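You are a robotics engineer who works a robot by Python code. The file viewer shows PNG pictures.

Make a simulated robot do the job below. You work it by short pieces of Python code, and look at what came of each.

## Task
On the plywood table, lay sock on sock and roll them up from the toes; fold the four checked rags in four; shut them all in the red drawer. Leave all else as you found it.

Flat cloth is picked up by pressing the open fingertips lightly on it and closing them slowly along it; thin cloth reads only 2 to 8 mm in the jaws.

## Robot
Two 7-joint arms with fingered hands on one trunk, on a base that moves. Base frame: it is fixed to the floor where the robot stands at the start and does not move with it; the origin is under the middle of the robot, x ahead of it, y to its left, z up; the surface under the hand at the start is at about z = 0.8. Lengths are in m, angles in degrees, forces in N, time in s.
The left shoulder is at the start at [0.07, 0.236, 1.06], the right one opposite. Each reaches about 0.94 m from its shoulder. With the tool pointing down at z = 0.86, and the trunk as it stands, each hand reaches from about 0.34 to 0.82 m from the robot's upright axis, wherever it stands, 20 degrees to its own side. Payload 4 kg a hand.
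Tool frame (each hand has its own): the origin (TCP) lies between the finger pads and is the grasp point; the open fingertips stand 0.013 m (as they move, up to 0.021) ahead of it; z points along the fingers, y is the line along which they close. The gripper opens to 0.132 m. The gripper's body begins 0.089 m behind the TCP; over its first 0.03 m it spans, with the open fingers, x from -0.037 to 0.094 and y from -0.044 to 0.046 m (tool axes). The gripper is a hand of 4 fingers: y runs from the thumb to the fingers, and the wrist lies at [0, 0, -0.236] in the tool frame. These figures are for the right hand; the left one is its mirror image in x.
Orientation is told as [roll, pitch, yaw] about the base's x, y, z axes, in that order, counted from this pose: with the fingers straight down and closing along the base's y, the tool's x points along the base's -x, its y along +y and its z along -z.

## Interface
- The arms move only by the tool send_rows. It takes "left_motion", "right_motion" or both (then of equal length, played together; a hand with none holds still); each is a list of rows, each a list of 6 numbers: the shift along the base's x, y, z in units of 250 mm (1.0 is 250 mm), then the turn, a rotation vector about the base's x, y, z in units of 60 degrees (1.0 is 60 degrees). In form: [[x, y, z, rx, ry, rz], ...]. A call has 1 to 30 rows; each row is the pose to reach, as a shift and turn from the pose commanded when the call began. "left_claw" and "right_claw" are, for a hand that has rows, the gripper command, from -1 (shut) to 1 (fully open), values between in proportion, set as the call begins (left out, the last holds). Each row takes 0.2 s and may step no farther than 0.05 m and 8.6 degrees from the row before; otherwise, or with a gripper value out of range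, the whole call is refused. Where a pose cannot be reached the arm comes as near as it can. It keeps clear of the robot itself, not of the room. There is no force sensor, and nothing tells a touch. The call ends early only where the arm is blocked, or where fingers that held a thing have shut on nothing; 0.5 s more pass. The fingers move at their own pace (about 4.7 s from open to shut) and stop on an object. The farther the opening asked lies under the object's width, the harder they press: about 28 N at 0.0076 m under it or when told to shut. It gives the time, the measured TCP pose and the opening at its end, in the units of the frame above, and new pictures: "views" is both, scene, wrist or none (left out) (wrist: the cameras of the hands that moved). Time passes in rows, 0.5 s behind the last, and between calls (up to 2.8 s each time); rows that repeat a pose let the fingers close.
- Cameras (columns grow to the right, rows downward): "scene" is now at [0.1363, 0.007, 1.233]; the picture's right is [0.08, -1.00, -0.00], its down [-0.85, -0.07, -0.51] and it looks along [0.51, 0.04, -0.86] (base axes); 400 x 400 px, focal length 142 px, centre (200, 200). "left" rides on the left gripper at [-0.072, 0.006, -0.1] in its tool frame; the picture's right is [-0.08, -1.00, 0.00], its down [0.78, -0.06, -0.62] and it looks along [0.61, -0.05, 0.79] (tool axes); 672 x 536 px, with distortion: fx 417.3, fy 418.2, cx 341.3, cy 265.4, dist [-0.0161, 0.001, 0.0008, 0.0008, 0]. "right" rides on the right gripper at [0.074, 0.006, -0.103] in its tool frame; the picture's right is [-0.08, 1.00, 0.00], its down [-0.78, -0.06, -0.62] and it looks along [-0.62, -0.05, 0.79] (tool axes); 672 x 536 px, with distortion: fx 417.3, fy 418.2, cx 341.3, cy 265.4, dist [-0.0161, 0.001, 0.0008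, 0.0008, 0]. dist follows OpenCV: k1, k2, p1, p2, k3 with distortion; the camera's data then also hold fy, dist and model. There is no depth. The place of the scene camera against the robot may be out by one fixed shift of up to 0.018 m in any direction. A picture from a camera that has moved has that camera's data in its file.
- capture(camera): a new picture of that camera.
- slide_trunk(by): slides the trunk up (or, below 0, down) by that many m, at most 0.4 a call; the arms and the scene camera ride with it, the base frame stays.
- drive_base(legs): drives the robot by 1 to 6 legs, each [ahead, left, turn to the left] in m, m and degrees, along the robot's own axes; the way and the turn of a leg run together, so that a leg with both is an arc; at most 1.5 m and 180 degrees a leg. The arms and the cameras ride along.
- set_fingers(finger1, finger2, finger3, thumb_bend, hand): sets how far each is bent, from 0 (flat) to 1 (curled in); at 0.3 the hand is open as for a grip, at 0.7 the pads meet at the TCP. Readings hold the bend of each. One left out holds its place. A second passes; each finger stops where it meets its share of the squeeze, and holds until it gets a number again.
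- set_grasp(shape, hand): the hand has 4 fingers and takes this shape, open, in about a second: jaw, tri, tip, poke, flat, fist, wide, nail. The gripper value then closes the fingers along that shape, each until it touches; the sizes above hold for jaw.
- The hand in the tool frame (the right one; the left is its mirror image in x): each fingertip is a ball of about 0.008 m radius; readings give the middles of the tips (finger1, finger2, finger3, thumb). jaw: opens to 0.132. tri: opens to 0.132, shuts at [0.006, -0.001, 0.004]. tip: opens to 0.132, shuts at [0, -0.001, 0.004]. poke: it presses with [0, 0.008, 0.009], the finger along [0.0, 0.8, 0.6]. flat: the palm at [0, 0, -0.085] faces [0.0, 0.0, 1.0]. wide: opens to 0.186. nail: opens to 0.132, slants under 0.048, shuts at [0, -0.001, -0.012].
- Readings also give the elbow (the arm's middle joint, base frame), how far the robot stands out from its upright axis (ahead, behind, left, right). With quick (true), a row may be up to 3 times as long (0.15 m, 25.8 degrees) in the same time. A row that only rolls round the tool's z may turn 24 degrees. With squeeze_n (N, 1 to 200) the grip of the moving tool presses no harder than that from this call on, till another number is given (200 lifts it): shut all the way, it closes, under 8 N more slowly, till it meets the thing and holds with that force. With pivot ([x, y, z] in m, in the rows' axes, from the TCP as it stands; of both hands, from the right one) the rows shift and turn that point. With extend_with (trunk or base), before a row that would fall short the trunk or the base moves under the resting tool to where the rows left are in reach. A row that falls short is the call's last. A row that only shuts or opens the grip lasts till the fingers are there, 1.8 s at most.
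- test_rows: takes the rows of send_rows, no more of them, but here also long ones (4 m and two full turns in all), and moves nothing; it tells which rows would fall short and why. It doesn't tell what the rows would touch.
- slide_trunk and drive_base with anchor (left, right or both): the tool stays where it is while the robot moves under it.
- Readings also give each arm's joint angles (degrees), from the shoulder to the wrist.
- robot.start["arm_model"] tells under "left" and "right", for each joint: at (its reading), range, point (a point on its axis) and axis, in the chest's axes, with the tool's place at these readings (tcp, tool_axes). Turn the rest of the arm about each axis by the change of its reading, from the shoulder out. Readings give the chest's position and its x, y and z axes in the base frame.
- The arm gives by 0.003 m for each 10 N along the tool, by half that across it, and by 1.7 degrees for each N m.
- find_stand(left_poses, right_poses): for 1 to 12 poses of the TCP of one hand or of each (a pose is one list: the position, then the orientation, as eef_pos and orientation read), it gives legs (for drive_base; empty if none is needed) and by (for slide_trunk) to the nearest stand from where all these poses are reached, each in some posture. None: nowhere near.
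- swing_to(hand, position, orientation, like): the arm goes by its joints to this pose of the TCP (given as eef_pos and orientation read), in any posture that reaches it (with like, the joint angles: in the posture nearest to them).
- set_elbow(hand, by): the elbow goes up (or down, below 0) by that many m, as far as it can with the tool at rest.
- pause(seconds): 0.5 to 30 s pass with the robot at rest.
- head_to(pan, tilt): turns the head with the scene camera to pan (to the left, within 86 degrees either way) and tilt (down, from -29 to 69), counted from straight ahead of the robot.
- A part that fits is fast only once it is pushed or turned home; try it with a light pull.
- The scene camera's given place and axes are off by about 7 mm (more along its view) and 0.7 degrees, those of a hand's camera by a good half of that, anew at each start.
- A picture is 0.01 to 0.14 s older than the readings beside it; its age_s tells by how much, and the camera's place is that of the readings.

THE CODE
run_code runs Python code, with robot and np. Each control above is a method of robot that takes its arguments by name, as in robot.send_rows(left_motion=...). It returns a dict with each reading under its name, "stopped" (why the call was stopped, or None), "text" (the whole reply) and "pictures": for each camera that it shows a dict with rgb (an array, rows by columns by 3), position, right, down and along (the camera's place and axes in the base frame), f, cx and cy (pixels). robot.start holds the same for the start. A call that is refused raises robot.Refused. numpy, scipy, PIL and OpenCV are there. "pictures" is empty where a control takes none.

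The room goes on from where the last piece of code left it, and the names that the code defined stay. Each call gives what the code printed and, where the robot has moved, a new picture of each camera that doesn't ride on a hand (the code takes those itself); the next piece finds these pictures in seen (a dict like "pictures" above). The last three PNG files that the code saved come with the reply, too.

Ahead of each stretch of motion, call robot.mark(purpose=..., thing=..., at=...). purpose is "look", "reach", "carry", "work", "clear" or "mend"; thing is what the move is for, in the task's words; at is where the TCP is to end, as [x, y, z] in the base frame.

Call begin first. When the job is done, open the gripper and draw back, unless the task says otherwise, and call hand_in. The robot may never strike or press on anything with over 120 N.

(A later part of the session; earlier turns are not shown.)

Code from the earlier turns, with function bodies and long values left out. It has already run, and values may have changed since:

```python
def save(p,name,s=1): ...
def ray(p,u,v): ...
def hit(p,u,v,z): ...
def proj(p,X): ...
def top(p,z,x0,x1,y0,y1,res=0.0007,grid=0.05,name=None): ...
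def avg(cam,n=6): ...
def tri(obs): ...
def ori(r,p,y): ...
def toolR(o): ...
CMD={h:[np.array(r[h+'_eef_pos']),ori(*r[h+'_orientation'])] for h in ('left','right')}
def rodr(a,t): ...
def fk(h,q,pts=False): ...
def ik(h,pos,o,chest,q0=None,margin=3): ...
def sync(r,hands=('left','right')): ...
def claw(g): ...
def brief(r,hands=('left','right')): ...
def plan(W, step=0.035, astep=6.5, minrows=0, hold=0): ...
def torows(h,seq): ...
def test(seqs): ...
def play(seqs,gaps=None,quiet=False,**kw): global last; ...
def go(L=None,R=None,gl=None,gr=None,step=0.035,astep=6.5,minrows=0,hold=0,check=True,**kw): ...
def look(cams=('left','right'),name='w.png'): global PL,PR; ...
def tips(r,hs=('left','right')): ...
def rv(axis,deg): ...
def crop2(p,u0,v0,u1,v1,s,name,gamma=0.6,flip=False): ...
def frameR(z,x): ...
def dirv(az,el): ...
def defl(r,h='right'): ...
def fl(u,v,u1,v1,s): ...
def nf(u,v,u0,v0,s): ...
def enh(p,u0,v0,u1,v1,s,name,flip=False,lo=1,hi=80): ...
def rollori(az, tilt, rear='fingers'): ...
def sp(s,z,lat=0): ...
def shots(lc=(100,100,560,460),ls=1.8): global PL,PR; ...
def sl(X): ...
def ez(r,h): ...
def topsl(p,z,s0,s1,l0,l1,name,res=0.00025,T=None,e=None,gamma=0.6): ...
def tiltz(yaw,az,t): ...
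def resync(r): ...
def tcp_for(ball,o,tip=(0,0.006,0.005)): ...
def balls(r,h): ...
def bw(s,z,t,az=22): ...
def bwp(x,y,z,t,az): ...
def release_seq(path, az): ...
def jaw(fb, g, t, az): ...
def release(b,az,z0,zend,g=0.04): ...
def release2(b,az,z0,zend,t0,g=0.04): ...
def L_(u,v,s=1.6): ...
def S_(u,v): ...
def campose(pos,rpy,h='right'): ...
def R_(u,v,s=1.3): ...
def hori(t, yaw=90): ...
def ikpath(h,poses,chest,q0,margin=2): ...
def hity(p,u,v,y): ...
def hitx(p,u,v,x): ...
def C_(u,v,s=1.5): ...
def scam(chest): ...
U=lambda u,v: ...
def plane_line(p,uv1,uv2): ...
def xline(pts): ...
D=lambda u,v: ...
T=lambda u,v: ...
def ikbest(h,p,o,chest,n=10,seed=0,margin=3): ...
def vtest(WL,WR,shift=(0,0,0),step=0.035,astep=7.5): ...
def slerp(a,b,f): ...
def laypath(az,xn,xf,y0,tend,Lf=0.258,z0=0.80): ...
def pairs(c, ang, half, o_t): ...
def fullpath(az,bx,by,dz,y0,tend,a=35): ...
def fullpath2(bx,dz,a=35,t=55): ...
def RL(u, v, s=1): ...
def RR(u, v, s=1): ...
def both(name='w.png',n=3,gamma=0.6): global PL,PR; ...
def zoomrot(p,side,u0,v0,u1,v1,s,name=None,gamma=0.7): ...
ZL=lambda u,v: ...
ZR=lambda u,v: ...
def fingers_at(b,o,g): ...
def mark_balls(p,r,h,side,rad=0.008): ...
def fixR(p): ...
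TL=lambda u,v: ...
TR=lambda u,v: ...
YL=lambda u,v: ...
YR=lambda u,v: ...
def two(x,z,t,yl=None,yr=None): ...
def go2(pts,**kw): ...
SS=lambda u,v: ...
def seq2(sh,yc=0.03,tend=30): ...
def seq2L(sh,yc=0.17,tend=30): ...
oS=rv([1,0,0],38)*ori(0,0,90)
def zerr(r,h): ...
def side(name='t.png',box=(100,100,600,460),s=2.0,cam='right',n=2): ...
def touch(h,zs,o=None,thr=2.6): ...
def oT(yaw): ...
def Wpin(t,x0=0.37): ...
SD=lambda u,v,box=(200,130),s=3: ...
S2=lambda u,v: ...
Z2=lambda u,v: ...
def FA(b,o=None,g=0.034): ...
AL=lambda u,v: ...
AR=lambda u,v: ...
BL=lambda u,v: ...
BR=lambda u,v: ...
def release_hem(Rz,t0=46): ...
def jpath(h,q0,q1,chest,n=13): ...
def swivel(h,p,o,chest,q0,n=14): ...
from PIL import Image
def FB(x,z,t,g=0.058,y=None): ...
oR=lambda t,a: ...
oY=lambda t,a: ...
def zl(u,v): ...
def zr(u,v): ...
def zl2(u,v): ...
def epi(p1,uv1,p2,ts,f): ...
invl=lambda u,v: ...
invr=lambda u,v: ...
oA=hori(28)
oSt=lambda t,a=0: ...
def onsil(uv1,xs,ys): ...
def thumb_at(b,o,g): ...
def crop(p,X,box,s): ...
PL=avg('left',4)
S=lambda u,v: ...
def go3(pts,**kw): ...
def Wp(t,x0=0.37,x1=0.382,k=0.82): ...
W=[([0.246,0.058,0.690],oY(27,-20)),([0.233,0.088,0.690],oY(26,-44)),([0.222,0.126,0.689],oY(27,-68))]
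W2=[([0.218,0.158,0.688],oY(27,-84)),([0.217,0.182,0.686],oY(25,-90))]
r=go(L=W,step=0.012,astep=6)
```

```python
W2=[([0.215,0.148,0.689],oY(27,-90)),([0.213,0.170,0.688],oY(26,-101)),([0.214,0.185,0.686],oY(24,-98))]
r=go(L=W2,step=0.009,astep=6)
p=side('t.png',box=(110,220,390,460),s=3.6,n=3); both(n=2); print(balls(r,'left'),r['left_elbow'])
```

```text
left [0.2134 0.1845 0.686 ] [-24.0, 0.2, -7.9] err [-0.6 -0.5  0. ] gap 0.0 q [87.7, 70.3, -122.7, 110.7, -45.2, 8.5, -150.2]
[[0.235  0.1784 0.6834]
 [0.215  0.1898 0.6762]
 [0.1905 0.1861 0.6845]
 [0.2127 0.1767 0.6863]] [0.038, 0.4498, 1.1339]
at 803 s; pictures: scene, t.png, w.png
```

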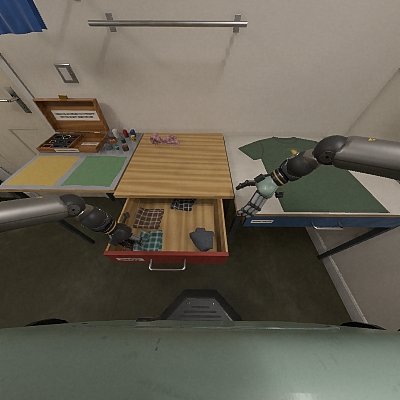

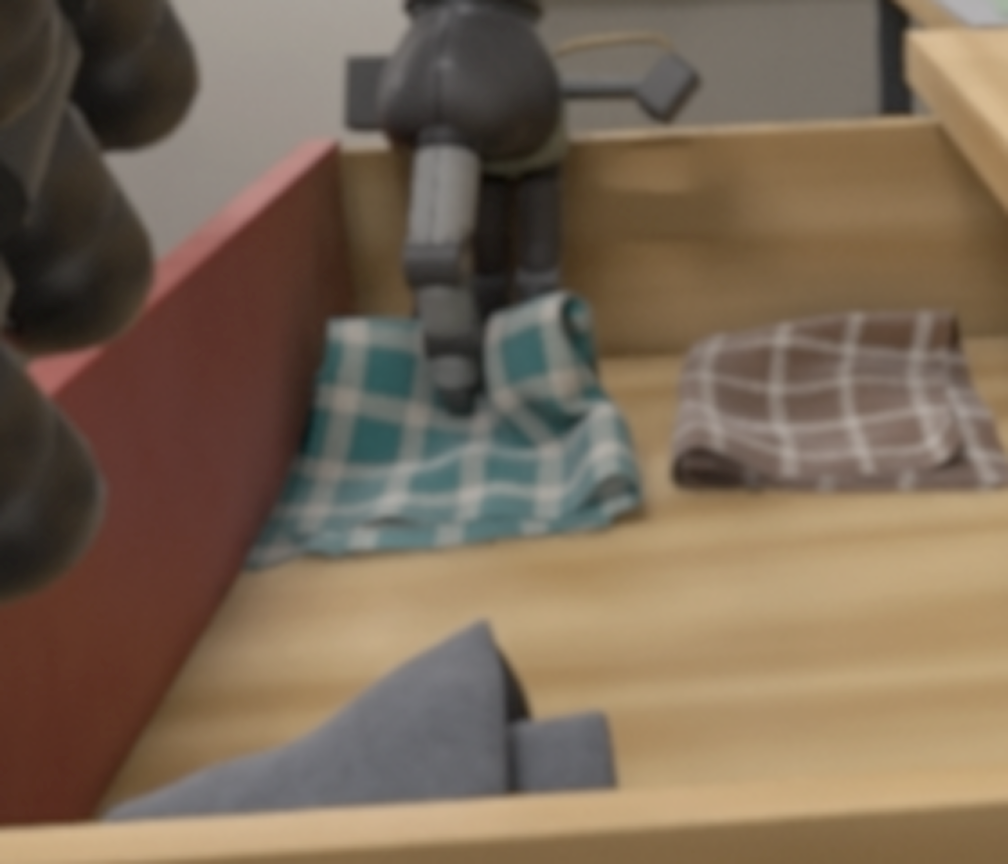

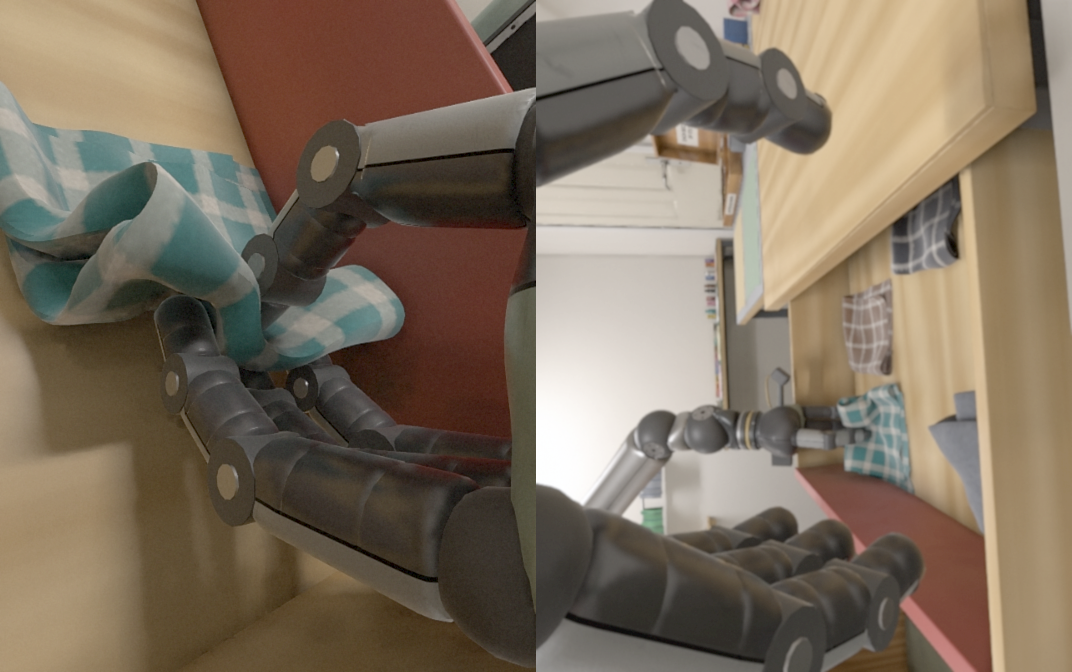

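```python
print([hit(PL,*RL(*a),0.655).round(3) for a in [(150,645),(250,610),(350,575)]])
robot.mark(purpose='clear',thing='folded teal rag',at=[0.222,0.2,0.72])
prof=[(0.216,0.192,0.674,21,-96,0.005),(0.217,0.197,0.672,17,-94,0.010),(0.219,0.203,0.671,12,-92,0.016),(0.220,0.21,0.670,7,-90,0.021),(0.221,0.216,0.670,3,-90,0.027),(0.221,0.222,0.671,0,-90,0.03),(0.221,0.223,0.682,0,-90,0.03),(0.221,0.223,0.698,0,-90,0.03),(0.222,0.221,0.718,0,-90,0.03)]
seq={'left':[fingers_at([x,y,z],oY(t,a),g) for x,y,z,t,a,g in prof]}
print(test(seq))
```

```text
[array([0.249, 0.256, 0.655]), array([0.219, 0.261, 0.655]), array([0.176, 0.269, 0.655])]
every row is in reach
at 803 s; pictures: scene
```

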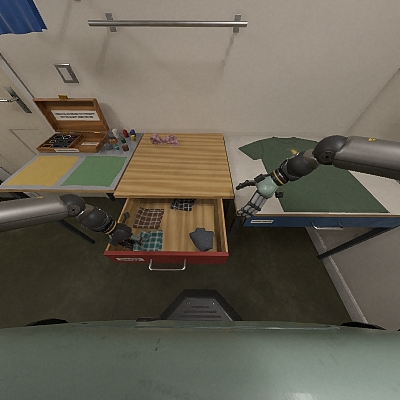

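```python
PL=avg('left',8)
im=top(PL,0.655,0.12,0.32,0.16,0.32,res=0.00025,grid=0.02)
Image.fromarray((255*(im/255.)**0.55).astype(np.uint8)).save('a.png')
pr=fixR(avg('right',4)); top(pr,0.659,0.12,0.45,0.0,0.32,res=0.0005,grid=0.02,name='b.png')
```

```text
at 803 s; pictures: a.png, b.png
```

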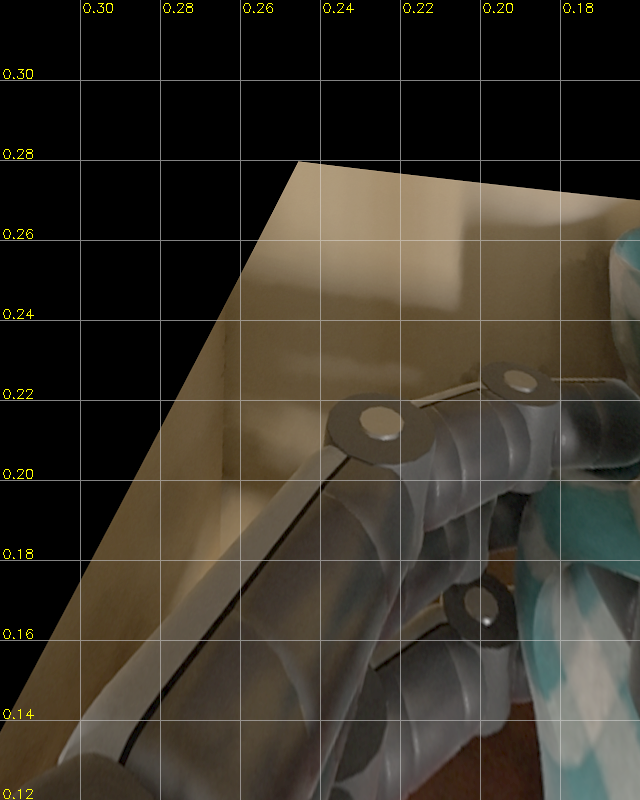

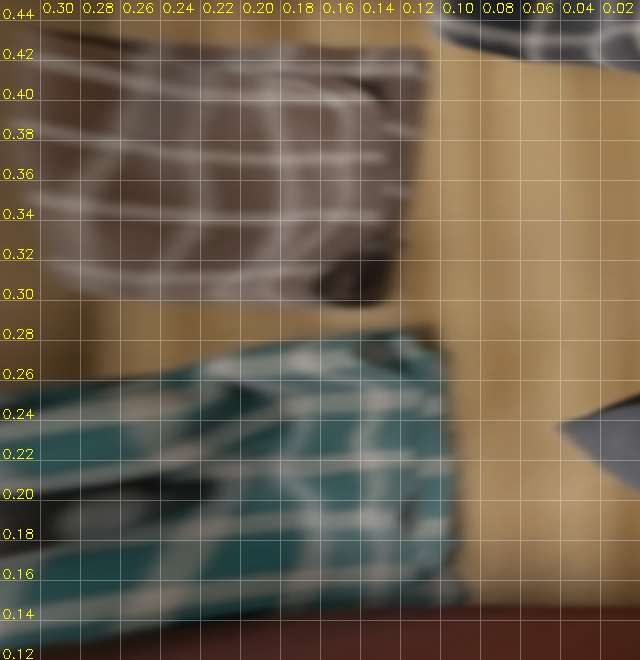

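```python
r=play(seq,{'left':0.03})
p=side('t.png',box=(110,220,390,460),s=3.6,n=3); both(n=2); print(balls(r,'left'),r['left_elbow'])
```

```text
left [0.2215 0.1983 0.7232] [-0.3, -0.2, 0.0] err [-0.5  0.3  0.2] gap 0.0306 q [97.0, 60.3, -123.4, 121.3, -64.0, -10.9, -121.5]
[[0.2448 0.2215 0.7181]
 [0.2217 0.2213 0.7183]
 [0.199  0.2214 0.718 ]
 [0.221  0.1734 0.7193]] [0.091, 0.419, 1.1619]
at 806 s; pictures: scene, t.png, w.png
```

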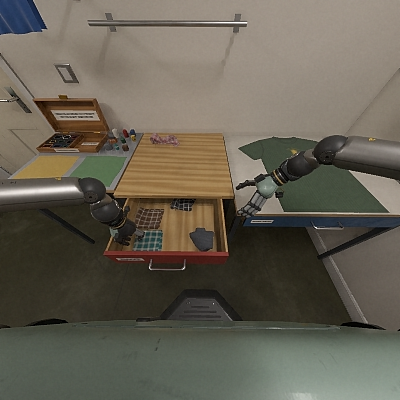

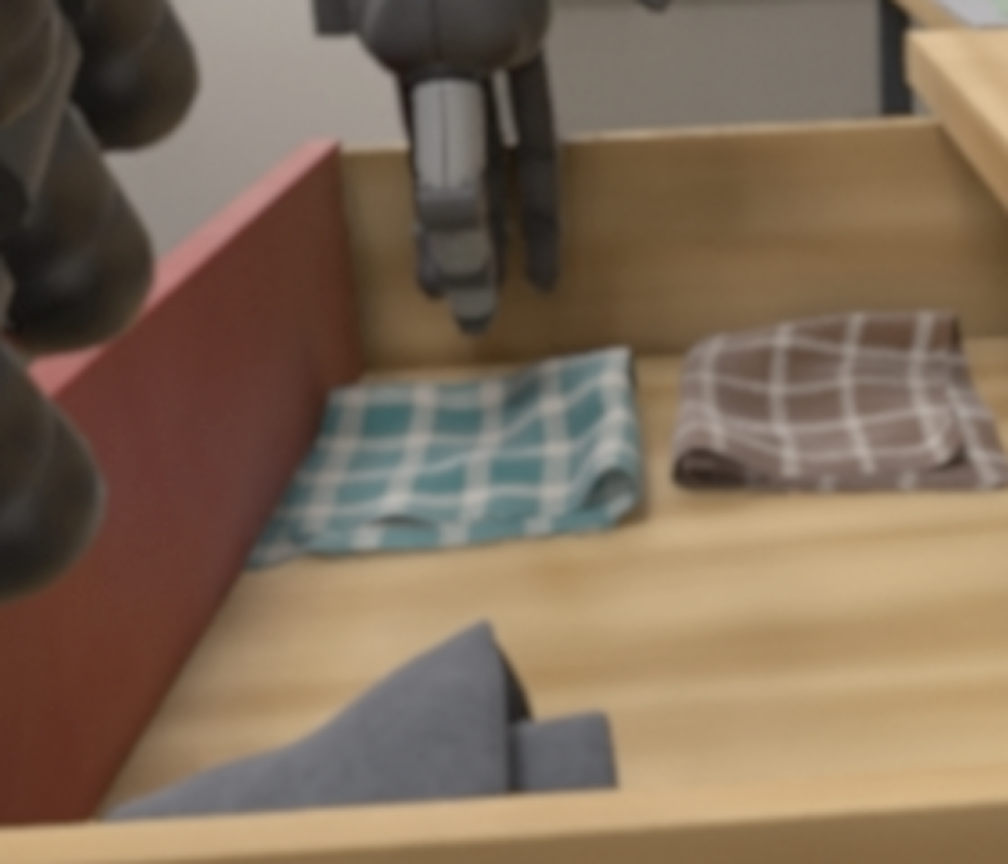

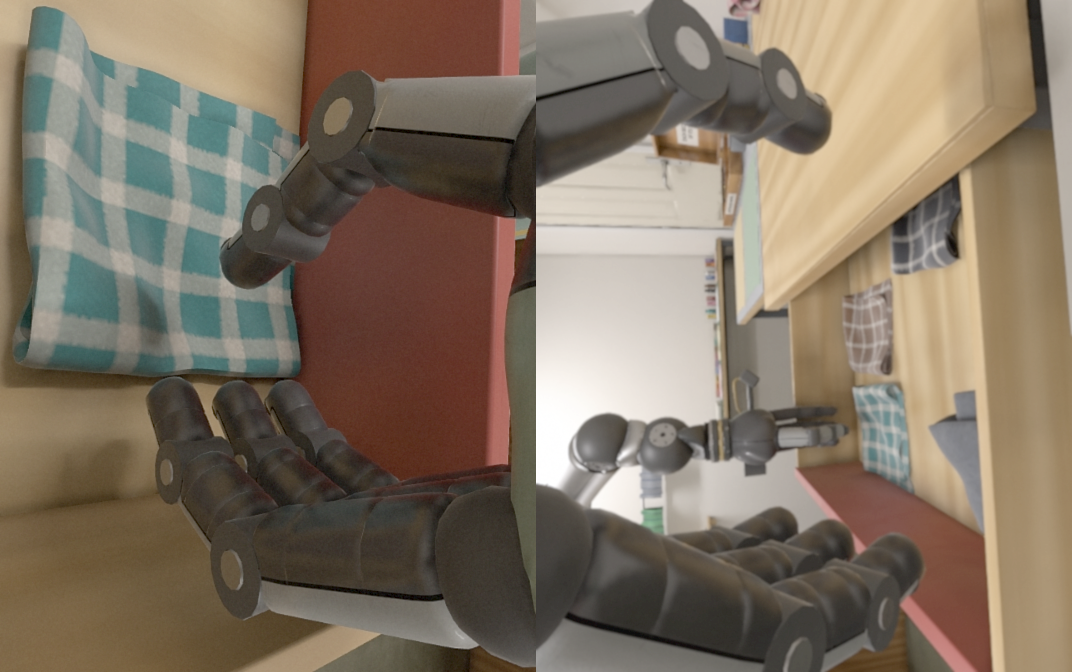

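```python
robot.mark(purpose='reach',thing='pink checked rag',at=[0.72,0.24,0.95])
WL=[([0.235,0.198,0.81],oY(6,-75)),([0.31,0.215,0.90],oY(22,-38)),([0.44,0.24,0.95],hori(38))]
WR=[([0.345,-0.24,0.90],slerp(oS,hori(38),0.2)),([0.385,-0.13,0.935],slerp(oS,hori(38),0.55)),([0.44,0.0,0.95],oY(38,8))]
print(vtest(WL,WR))
r=go(L=WL,R=WR,gl=0.06,gr=0.06,astep=7)
r=robot.drive_base(legs=[[0.285,0,0]]); sync(r); last=r; brief(r); print(r['robot x, y, heading'],r['chest position'],r['stopped'])
both()
```

```text
(14, 'every row is in reach')
left [0.4396 0.2411 0.9491] [-38.2, 0.2, 90.1] err [-0.4  1.1 -0.9] gap 0.0594 q [110.9, 68.3, -106.2, 115.7, -63.2, -19.8, -45.4]
right [4.404e-01 8.000e-04 9.505e-01] [-38.1, 0.2, 97.9] err [0.4 0.8 0.5] gap 0.0605 q [116.4, -4.4, -112.0, 90.2, -63.3, -12.0, -3.7]
left [0.7199 0.2407 0.9507] [-38.3, 0.2, 90.5] err [0. 0. 0.] gap 0.0594 q [111.1, 68.4, -106.1, 115.9, -63.3, -19.8, -45.3]
right [7.220e-01 6.000e-04 9.517e-01] [-38.2, 0.2, 98.3] err [0. 0. 0.] gap 0.0605 q [116.5, -4.3, -111.9, 90.3, -63.4, -12.0, -3.5]
[0.1027, -0.1045, -0.9] [0.1035, -0.1022, 1.1556] None
at 812 s; pictures: scene, w.png
```

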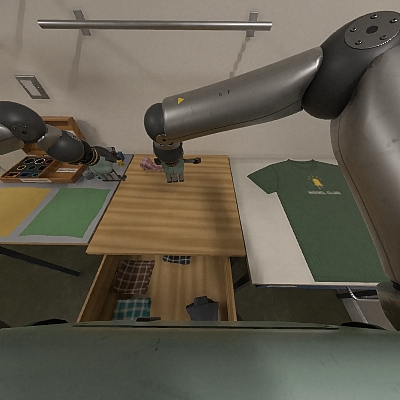

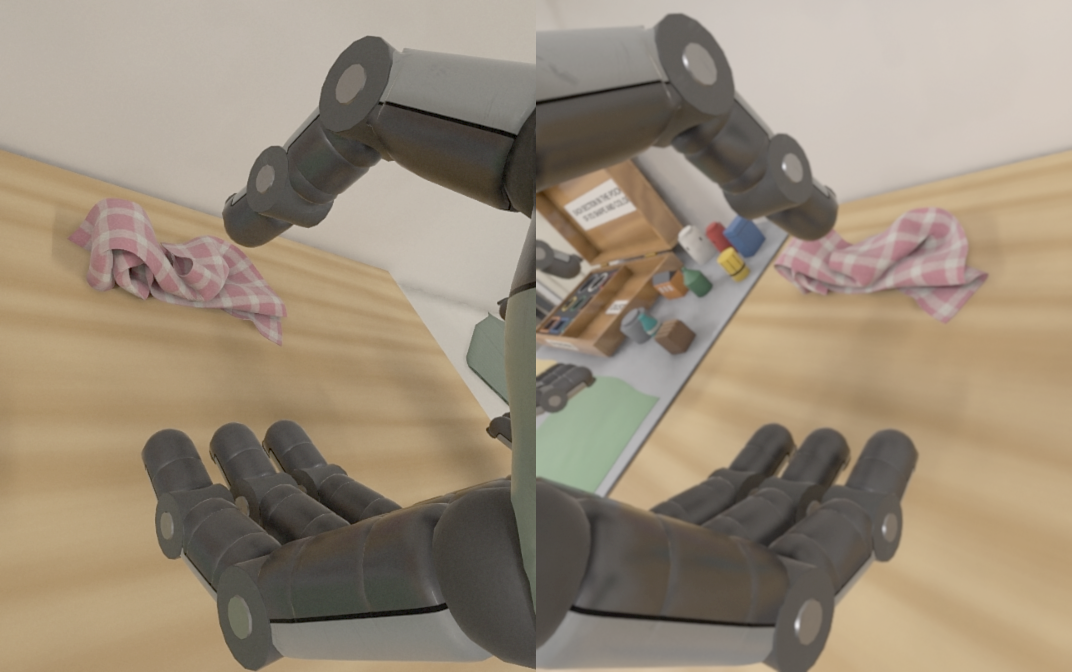

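```python
PL=avg('left',8);PR=avg('right',8)
zoomrot(PL,'L',55,185,305,360,4.5,'a.png')
zoomrot(PR,'R',225,190,470,335,4.6,'b.png')
a=top(PL,0.795,0.80,1.05,0.0,0.30,res=0.0005,grid=0.05); b=top(fixR(PR),0.801,0.80,1.05,0.0,0.30,res=0.0005,grid=0.05)
Image.fromarray(np.hstack([a,b])).save('c.png')
```

```text
at 812 s; pictures: a.png, b.png, c.png
```

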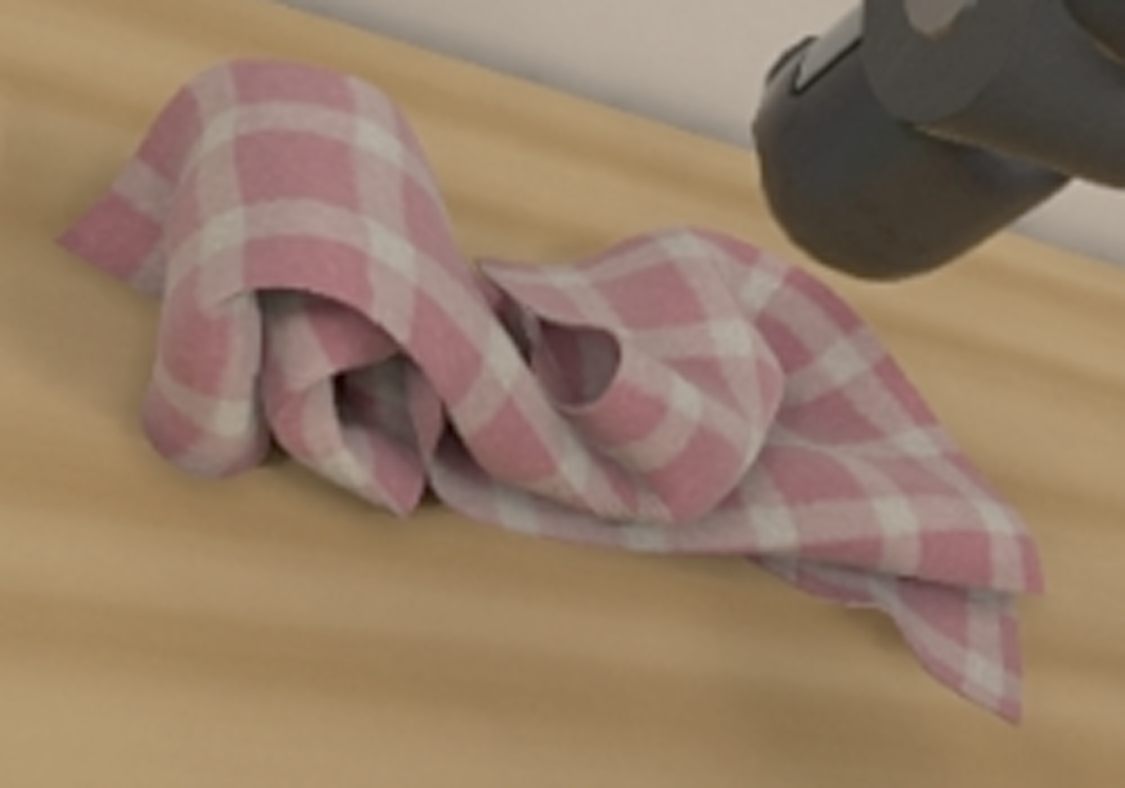

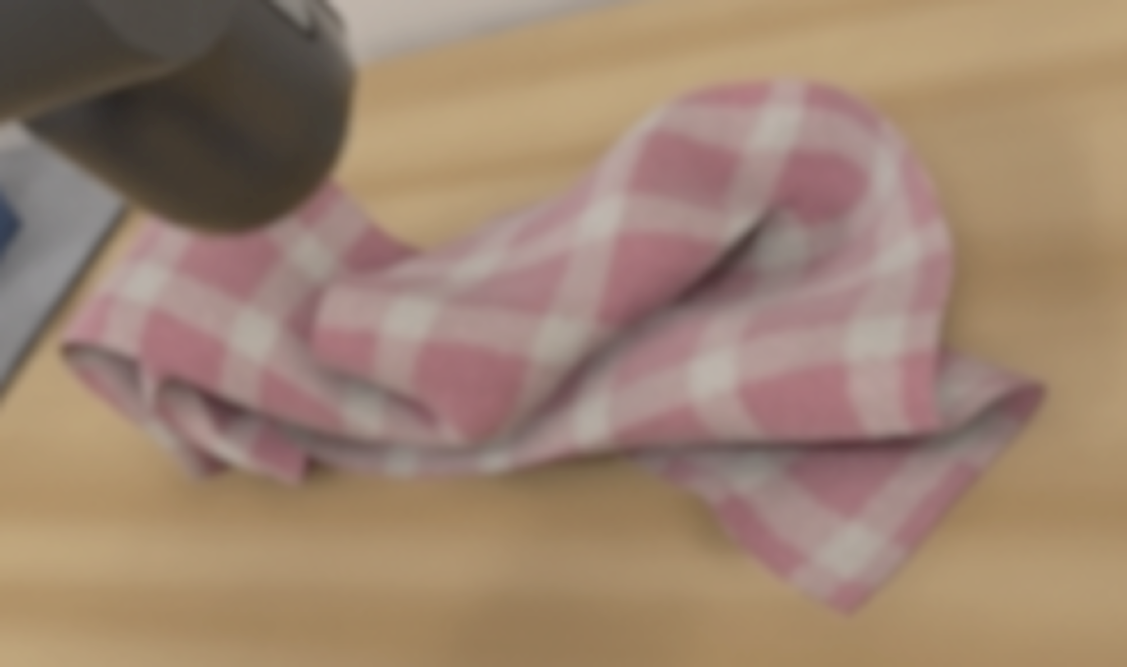

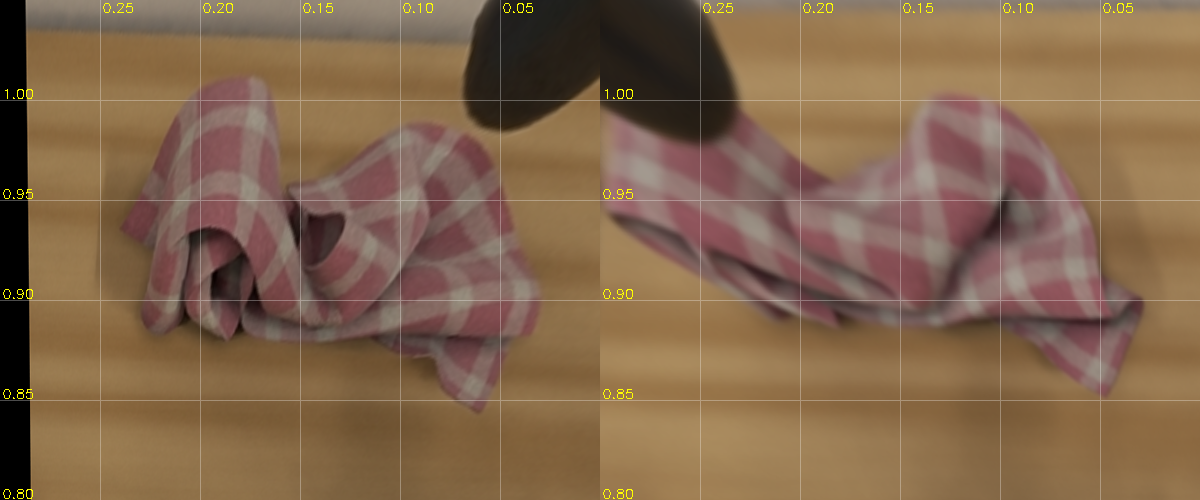

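```python
zl=lambda u,v: RL(55+u/4.5,185+v/4.5); zr=lambda u,v: RR(225+u/4.6,190+v/4.6); pr=fixR(PR)
print('P',tri([(PL,*zl(1018,724)),(pr,*zr(850,615))]),'fold end',tri([(PL,*zl(1043,593)),(pr,*zr(940,432))]),'cross',tri([(PL,*zl(895,520)),(pr,*zr(712,373))]))
tgt=fingers_at([0.874,0.060,0.816],oA,0.06)
robot.mark(purpose='reach',thing='pink checked rag',at=list(np.round(tgt[0],3)))
WL=[([0.80,0.16,0.915],hori(34)),fingers_at([0.858,0.075,0.85],oA,0.06),tgt]
WR=[([0.715,-0.13,0.95],oY(38,4)),([0.712,-0.21,0.95],hori(38)),([0.712,-0.23,0.95],hori(38))]
r=go(L=WL,R=WR,step=[0.035,0.03,0.013],astep=7)
print(balls(r,'left')); both()
a=top(PL,0.794,0.80,0.96,-0.02,0.14,res=0.0002,grid=0.02,name='c.png')
```

```text
P (array([0.8536, 0.0512, 0.7903]), [array([5.1, 0.4]), array([6.5, 0.2])]) fold end (array([0.8814, 0.04  , 0.8032]), [array([5. , 0.7]), array([ 6.8, -0. ])]) cross (array([0.8912, 0.0813, 0.8101]), [array([6.2, 1. ]), array([ 7.3, -0.2])])
left [0.9064 0.0589 0.8383] [-27.8, 0.0, 89.9] err [ 1.2 -1.1  0. ] gap 0.0594 q [94.1, 16.8, -108.8, 53.5, -56.2, -4.3, -50.1]
right [ 0.7134 -0.2302  0.9495] [-38.0, -0.3, 90.1] err [ 1.4 -0.2 -0.5] gap 0.0605 q [121.5, 28.0, -119.2, 116.4, -62.1, -19.3, -5.3]
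[[0.874  0.0824 0.8167]
 [0.8752 0.0587 0.8168]
 [0.8758 0.0359 0.8159]
 [0.9434 0.0581 0.8531]]
at 816 s; pictures: scene, w.png, c.png
```

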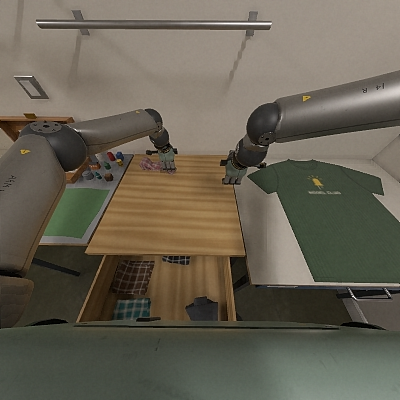

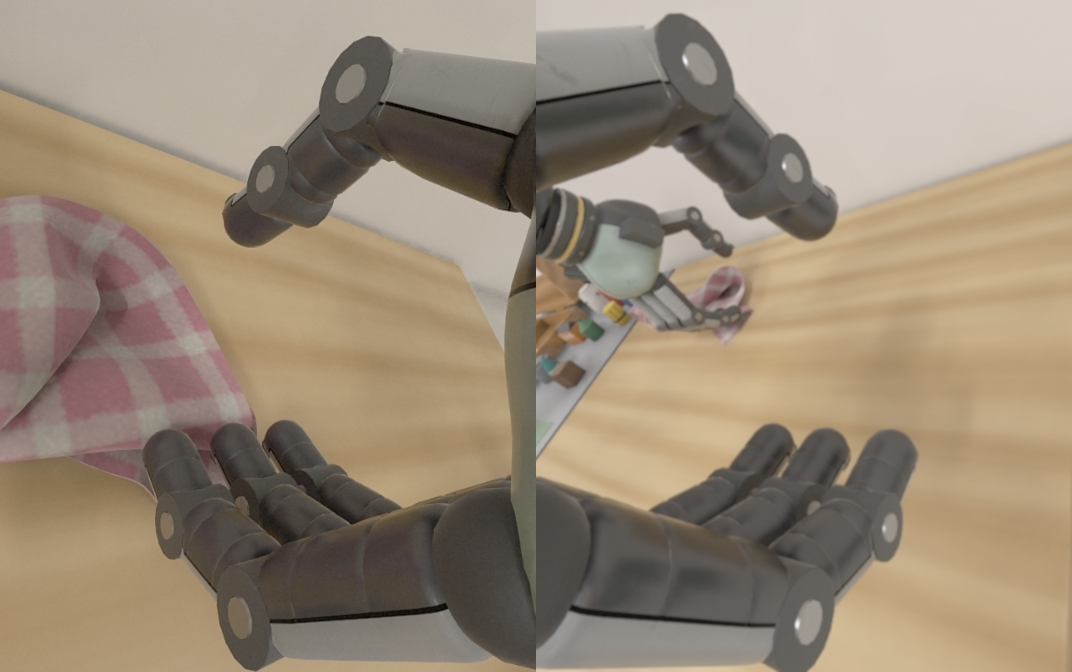

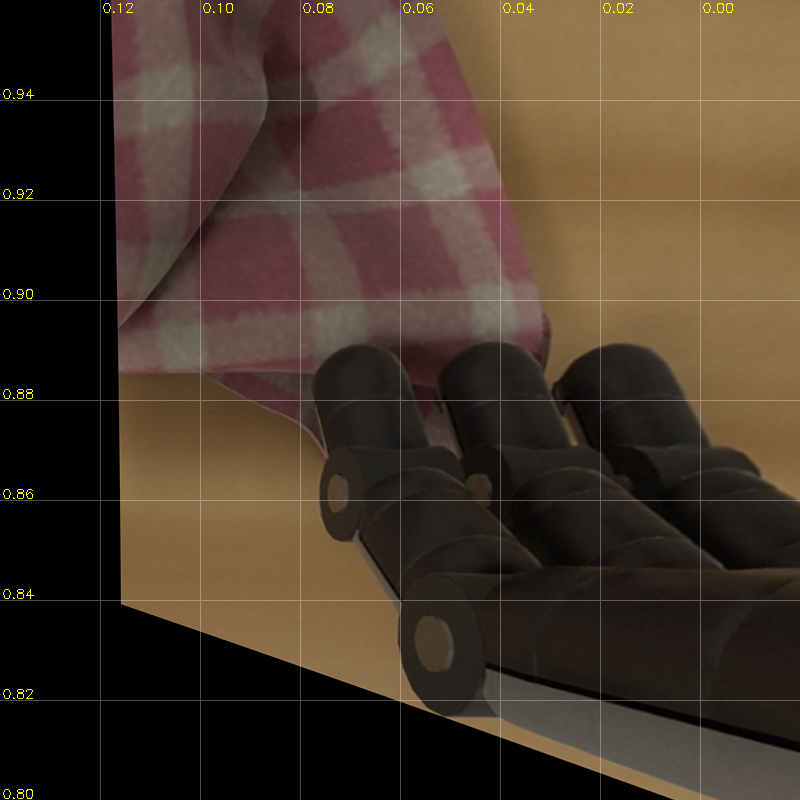

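```python
r=go(L=[fingers_at([0.875,0.060,0.8075],oA,0.06)],step=0.01)
z0=CMD['left'][0][2]; CMDx=CMD['left'][0][0]
r=play({'left':[(CMD['left'][0]+[0.003,0,-0.003],oA)]})
r=touch('left',[z0-0.005,z0-0.0063,z0-0.0075,z0-0.0087],thr=0.9)
print(balls(r,'left')); both()
```

```text
left [0.9079 0.0596 0.8296] [-27.8, 0.0, 90.0] err [ 1.7 -0.4 -0.2] gap 0.0594 q [93.2, 16.5, -109.0, 52.6, -55.4, -4.3, -50.5]
left [0.911  0.059  0.8269] [-27.8, 0.0, 89.9] err [ 1.8 -1.   0.1] gap 0.0594 q [92.8, 15.7, -109.3, 50.9, -55.0, -3.8, -51.1]
z 0.8247546573501585 meas 0.8258 err 1.0 [-27.8, 0.0, 90.0] 0.059
[[0.8777 0.0825 0.8042]
 [0.879  0.0588 0.8043]
 [0.8796 0.036  0.8034]
 [0.9472 0.0584 0.8406]]
at 818 s; pictures: scene, w.png
```

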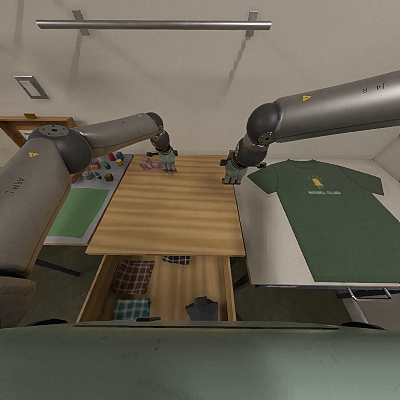

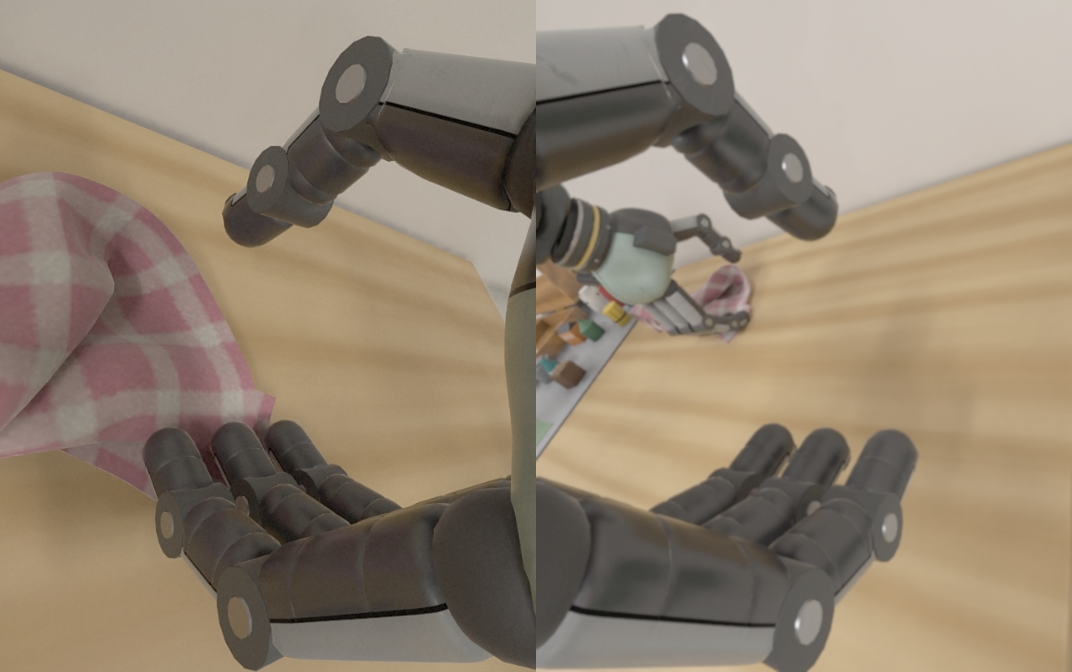

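```python
p=CMD['left'][0].copy()
robot.mark(purpose='carry',thing='pink checked rag',at=[0.45,-0.02,0.826])
r=go(L=[([p[0]-0.01,p[1]-0.003,0.8243],None),([0.765,-0.02,0.8258],None)],step=[0.01,0.016])
print(balls(r,'left')); both()
```

```text
left [ 0.7665 -0.0203  0.8281] [-28.0, -0.1, 89.9] err [ 1.5 -0.3  2.3] gap 0.0595 q [95.1, 22.5, -105.2, 90.5, -66.0, -21.6, -23.2]
[[ 0.7353  0.0028  0.8052]
 [ 0.7353 -0.0202  0.8055]
 [ 0.7359 -0.0433  0.8056]
 [ 0.8034 -0.0211  0.843 ]]
at 820 s; pictures: scene, w.png
```

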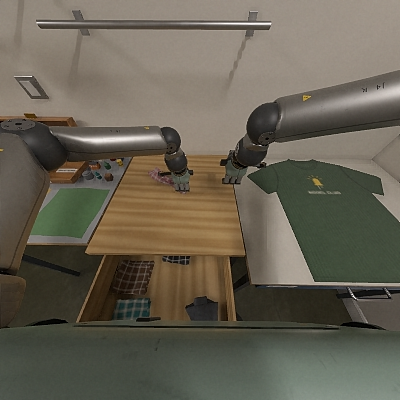

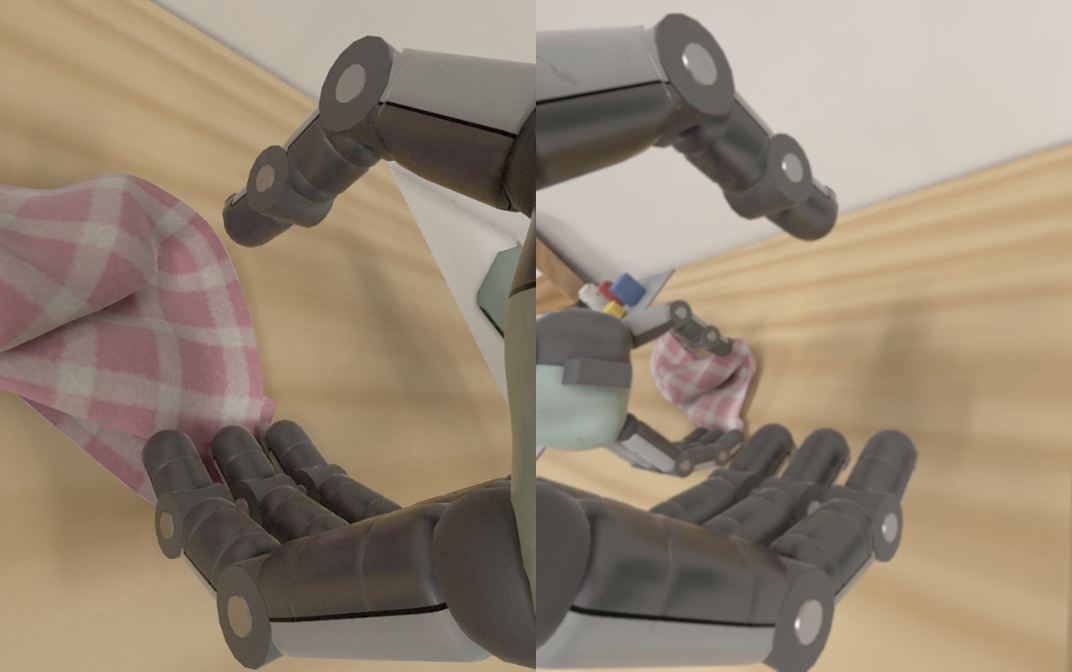

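```python
p=CMD['left'][0].copy()
r=play({'left':[(p+[-0.006,0,0.0006],CMD['left'][1])]})
r=robot.drive_base(legs=[[-0.30,0,0]]); last=r; print(r['robot x, y, heading'],r['chest position'],r['stopped'])
sync(r); brief(r); print(balls(r,'left')); both()
a=top(PL,0.794,0.36,0.62,-0.12,0.14,res=0.0005,grid=0.02); b=top(fixR(PR),0.802,0.36,0.72,-0.1,0.2,res=0.0005,grid=0.05)
Image.fromarray(b).save('c.png')
```

```text
left [ 0.7606 -0.0209  0.8282] [-28.0, 0.0, 89.8] err [ 1.6 -0.9  1.8] gap 0.0595 q [95.1, 22.9, -105.1, 91.8, -66.4, -22.0, -22.3]
[-0.1905, -0.1025, -0.4] [-0.1878, -0.1014, 1.1556] None
left [ 0.4671 -0.017   0.8272] [-27.7, 0.0, 89.9] err [0. 0. 0.] gap 0.0597 q [95.1, 22.8, -105.0, 91.6, -66.5, -21.6, -22.4]
right [ 0.4212 -0.2259  0.9481] [-37.9, -0.4, 90.1] err [0. 0. 0.] gap 0.0605 q [121.3, 27.9, -119.2, 116.1, -62.0, -19.2, -5.5]
[[ 0.436   0.0057  0.8052]
 [ 0.4357 -0.0169  0.8048]
 [ 0.4364 -0.04    0.8049]
 [ 0.5041 -0.0178  0.8419]]
at 823 s; pictures: scene, w.png, c.png
```

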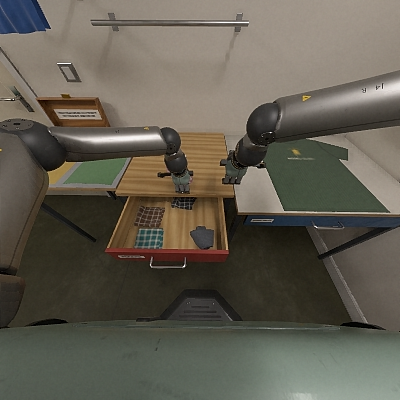

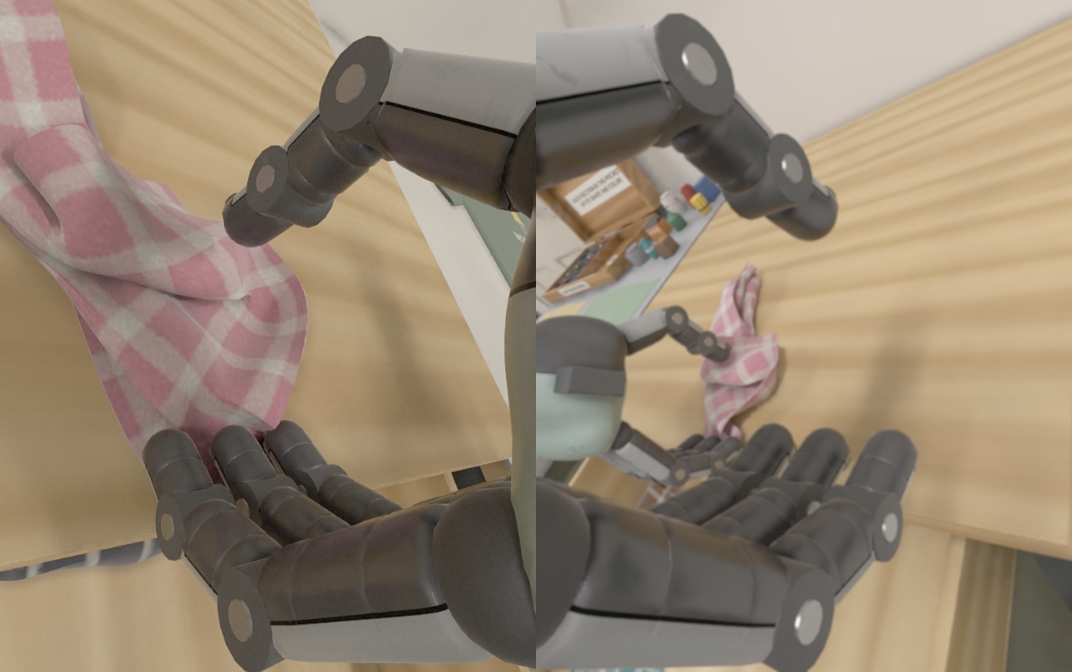

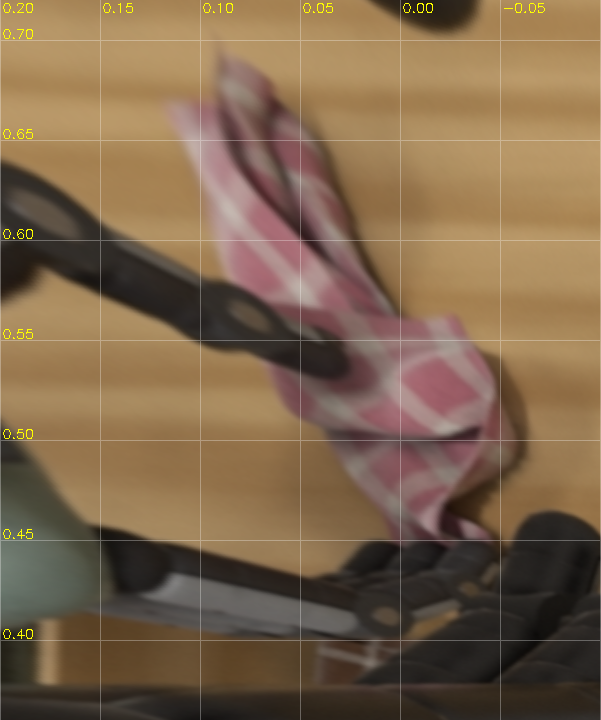

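```python
p=CMD['left'][0].copy()
r=go(L=[([p[0]-0.0185,p[1],p[2]],None)],step=0.008)
yc=-0.019
robot.mark(purpose='reach',thing='pink checked rag',at=[0.41,yc,0.8])
r=go(L=[fingers_at([0.417,yc,0.825],hori(29),0.06),fingers_at([0.385,yc,0.834],hori(36),0.05),fingers_at([0.362,yc,0.805],hori(44),0.045),fingers_at([0.365,yc,0.775],hori(50),0.04)],gl=0.04,step=[0.012,0.02,0.02,0.018])
print(balls(r,'left')); both(n=5)
a=top(PL,0.793,0.34,0.56,-0.13,0.09,res=0.0004,grid=0.02); b=top(fixR(PR),0.803,0.34,0.56,-0.13,0.09,res=0.0004,grid=0.02)
Image.fromarray(np.hstack([a,b])).save('c.png')
zoomrot(PL,'L',0,80,340,420,3,'a.png')
```

```text
left [ 0.4468 -0.0169  0.829 ] [-27.7, 0.0, 89.9] err [-1.8  0.1  1.8] gap 0.06 q [95.3, 23.9, -104.6, 96.2, -68.3, -23.1, -19.0]
left [ 0.3783 -0.0191  0.8005] [-50.0, 0.0, 89.9] err [-0.9 -0.1  0.8] gap 0.0398 q [92.9, 19.9, -118.6, 117.1, -71.1, -59.6, 9.2]
[[ 0.3641  0.0045  0.7761]
 [ 0.3644 -0.0196  0.7764]
 [ 0.3638 -0.0418  0.7752]
 [ 0.3986 -0.0188  0.8204]]
at 826 s; pictures: scene, w.png, c.png, a.png
```

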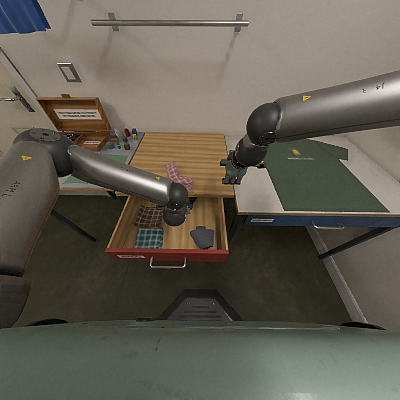

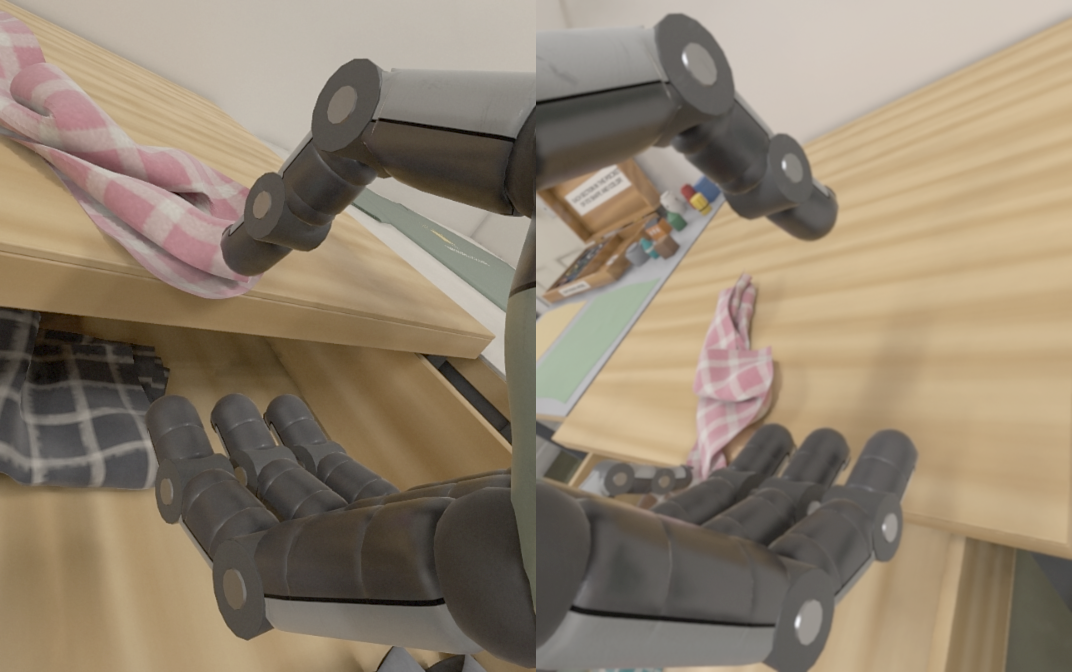

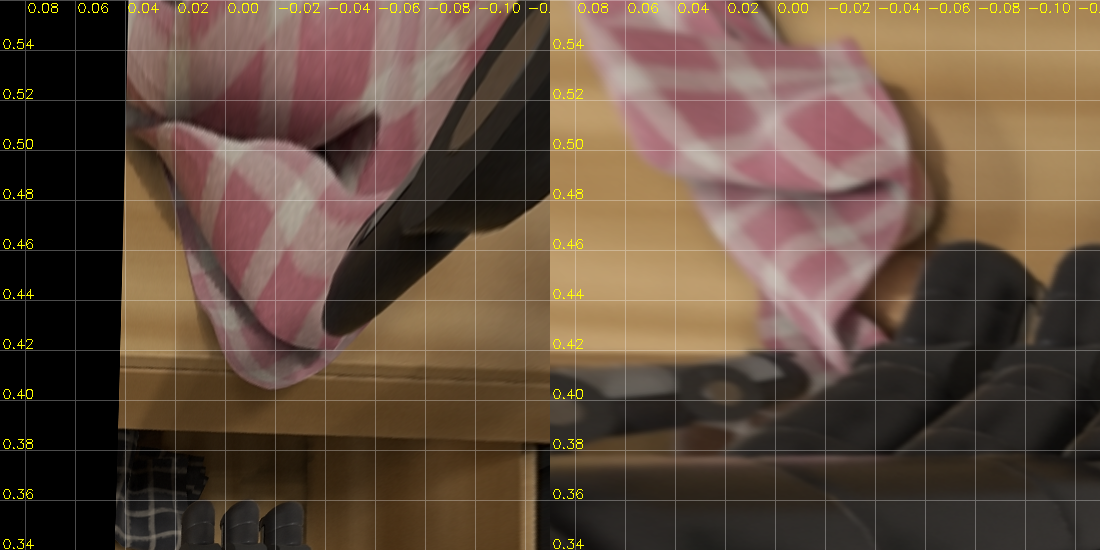

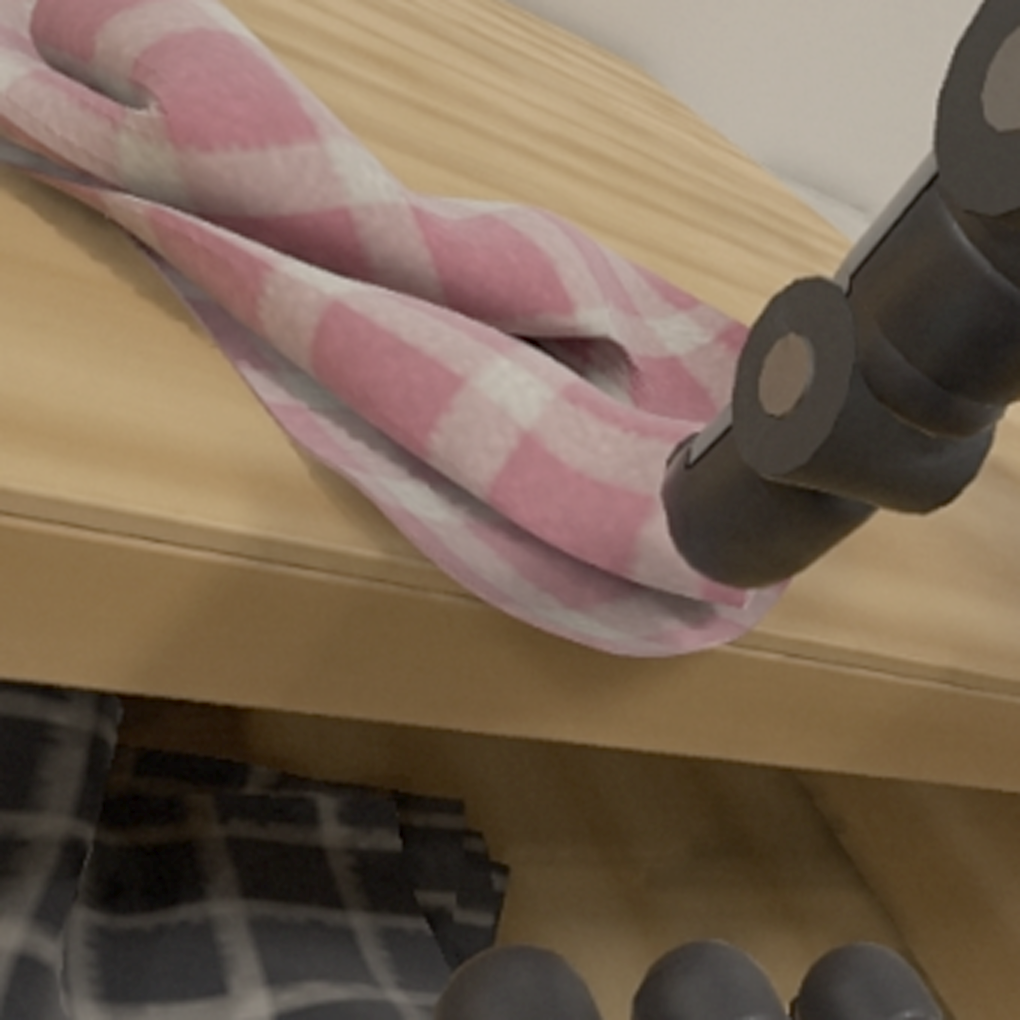

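```python
robot.mark(purpose='look',thing='pink checked rag',at=[0.39,-0.17,0.862])
r=go(R=[([0.385,-0.165,0.862],oSt(42))],gr=0.09,astep=7.5)
pS=side(box=(180,160,560,460),s=2.8,n=5)
```

```text
right [ 0.3839 -0.1651  0.8622] [-0.5, -42.1, 90.5] err [-1.1 -0.1  0.2] gap 0.0886 q [98.5, 40.7, -113.6, 94.4, -34.3, 27.7, -26.6]
at 829 s; pictures: scene, t.png
```

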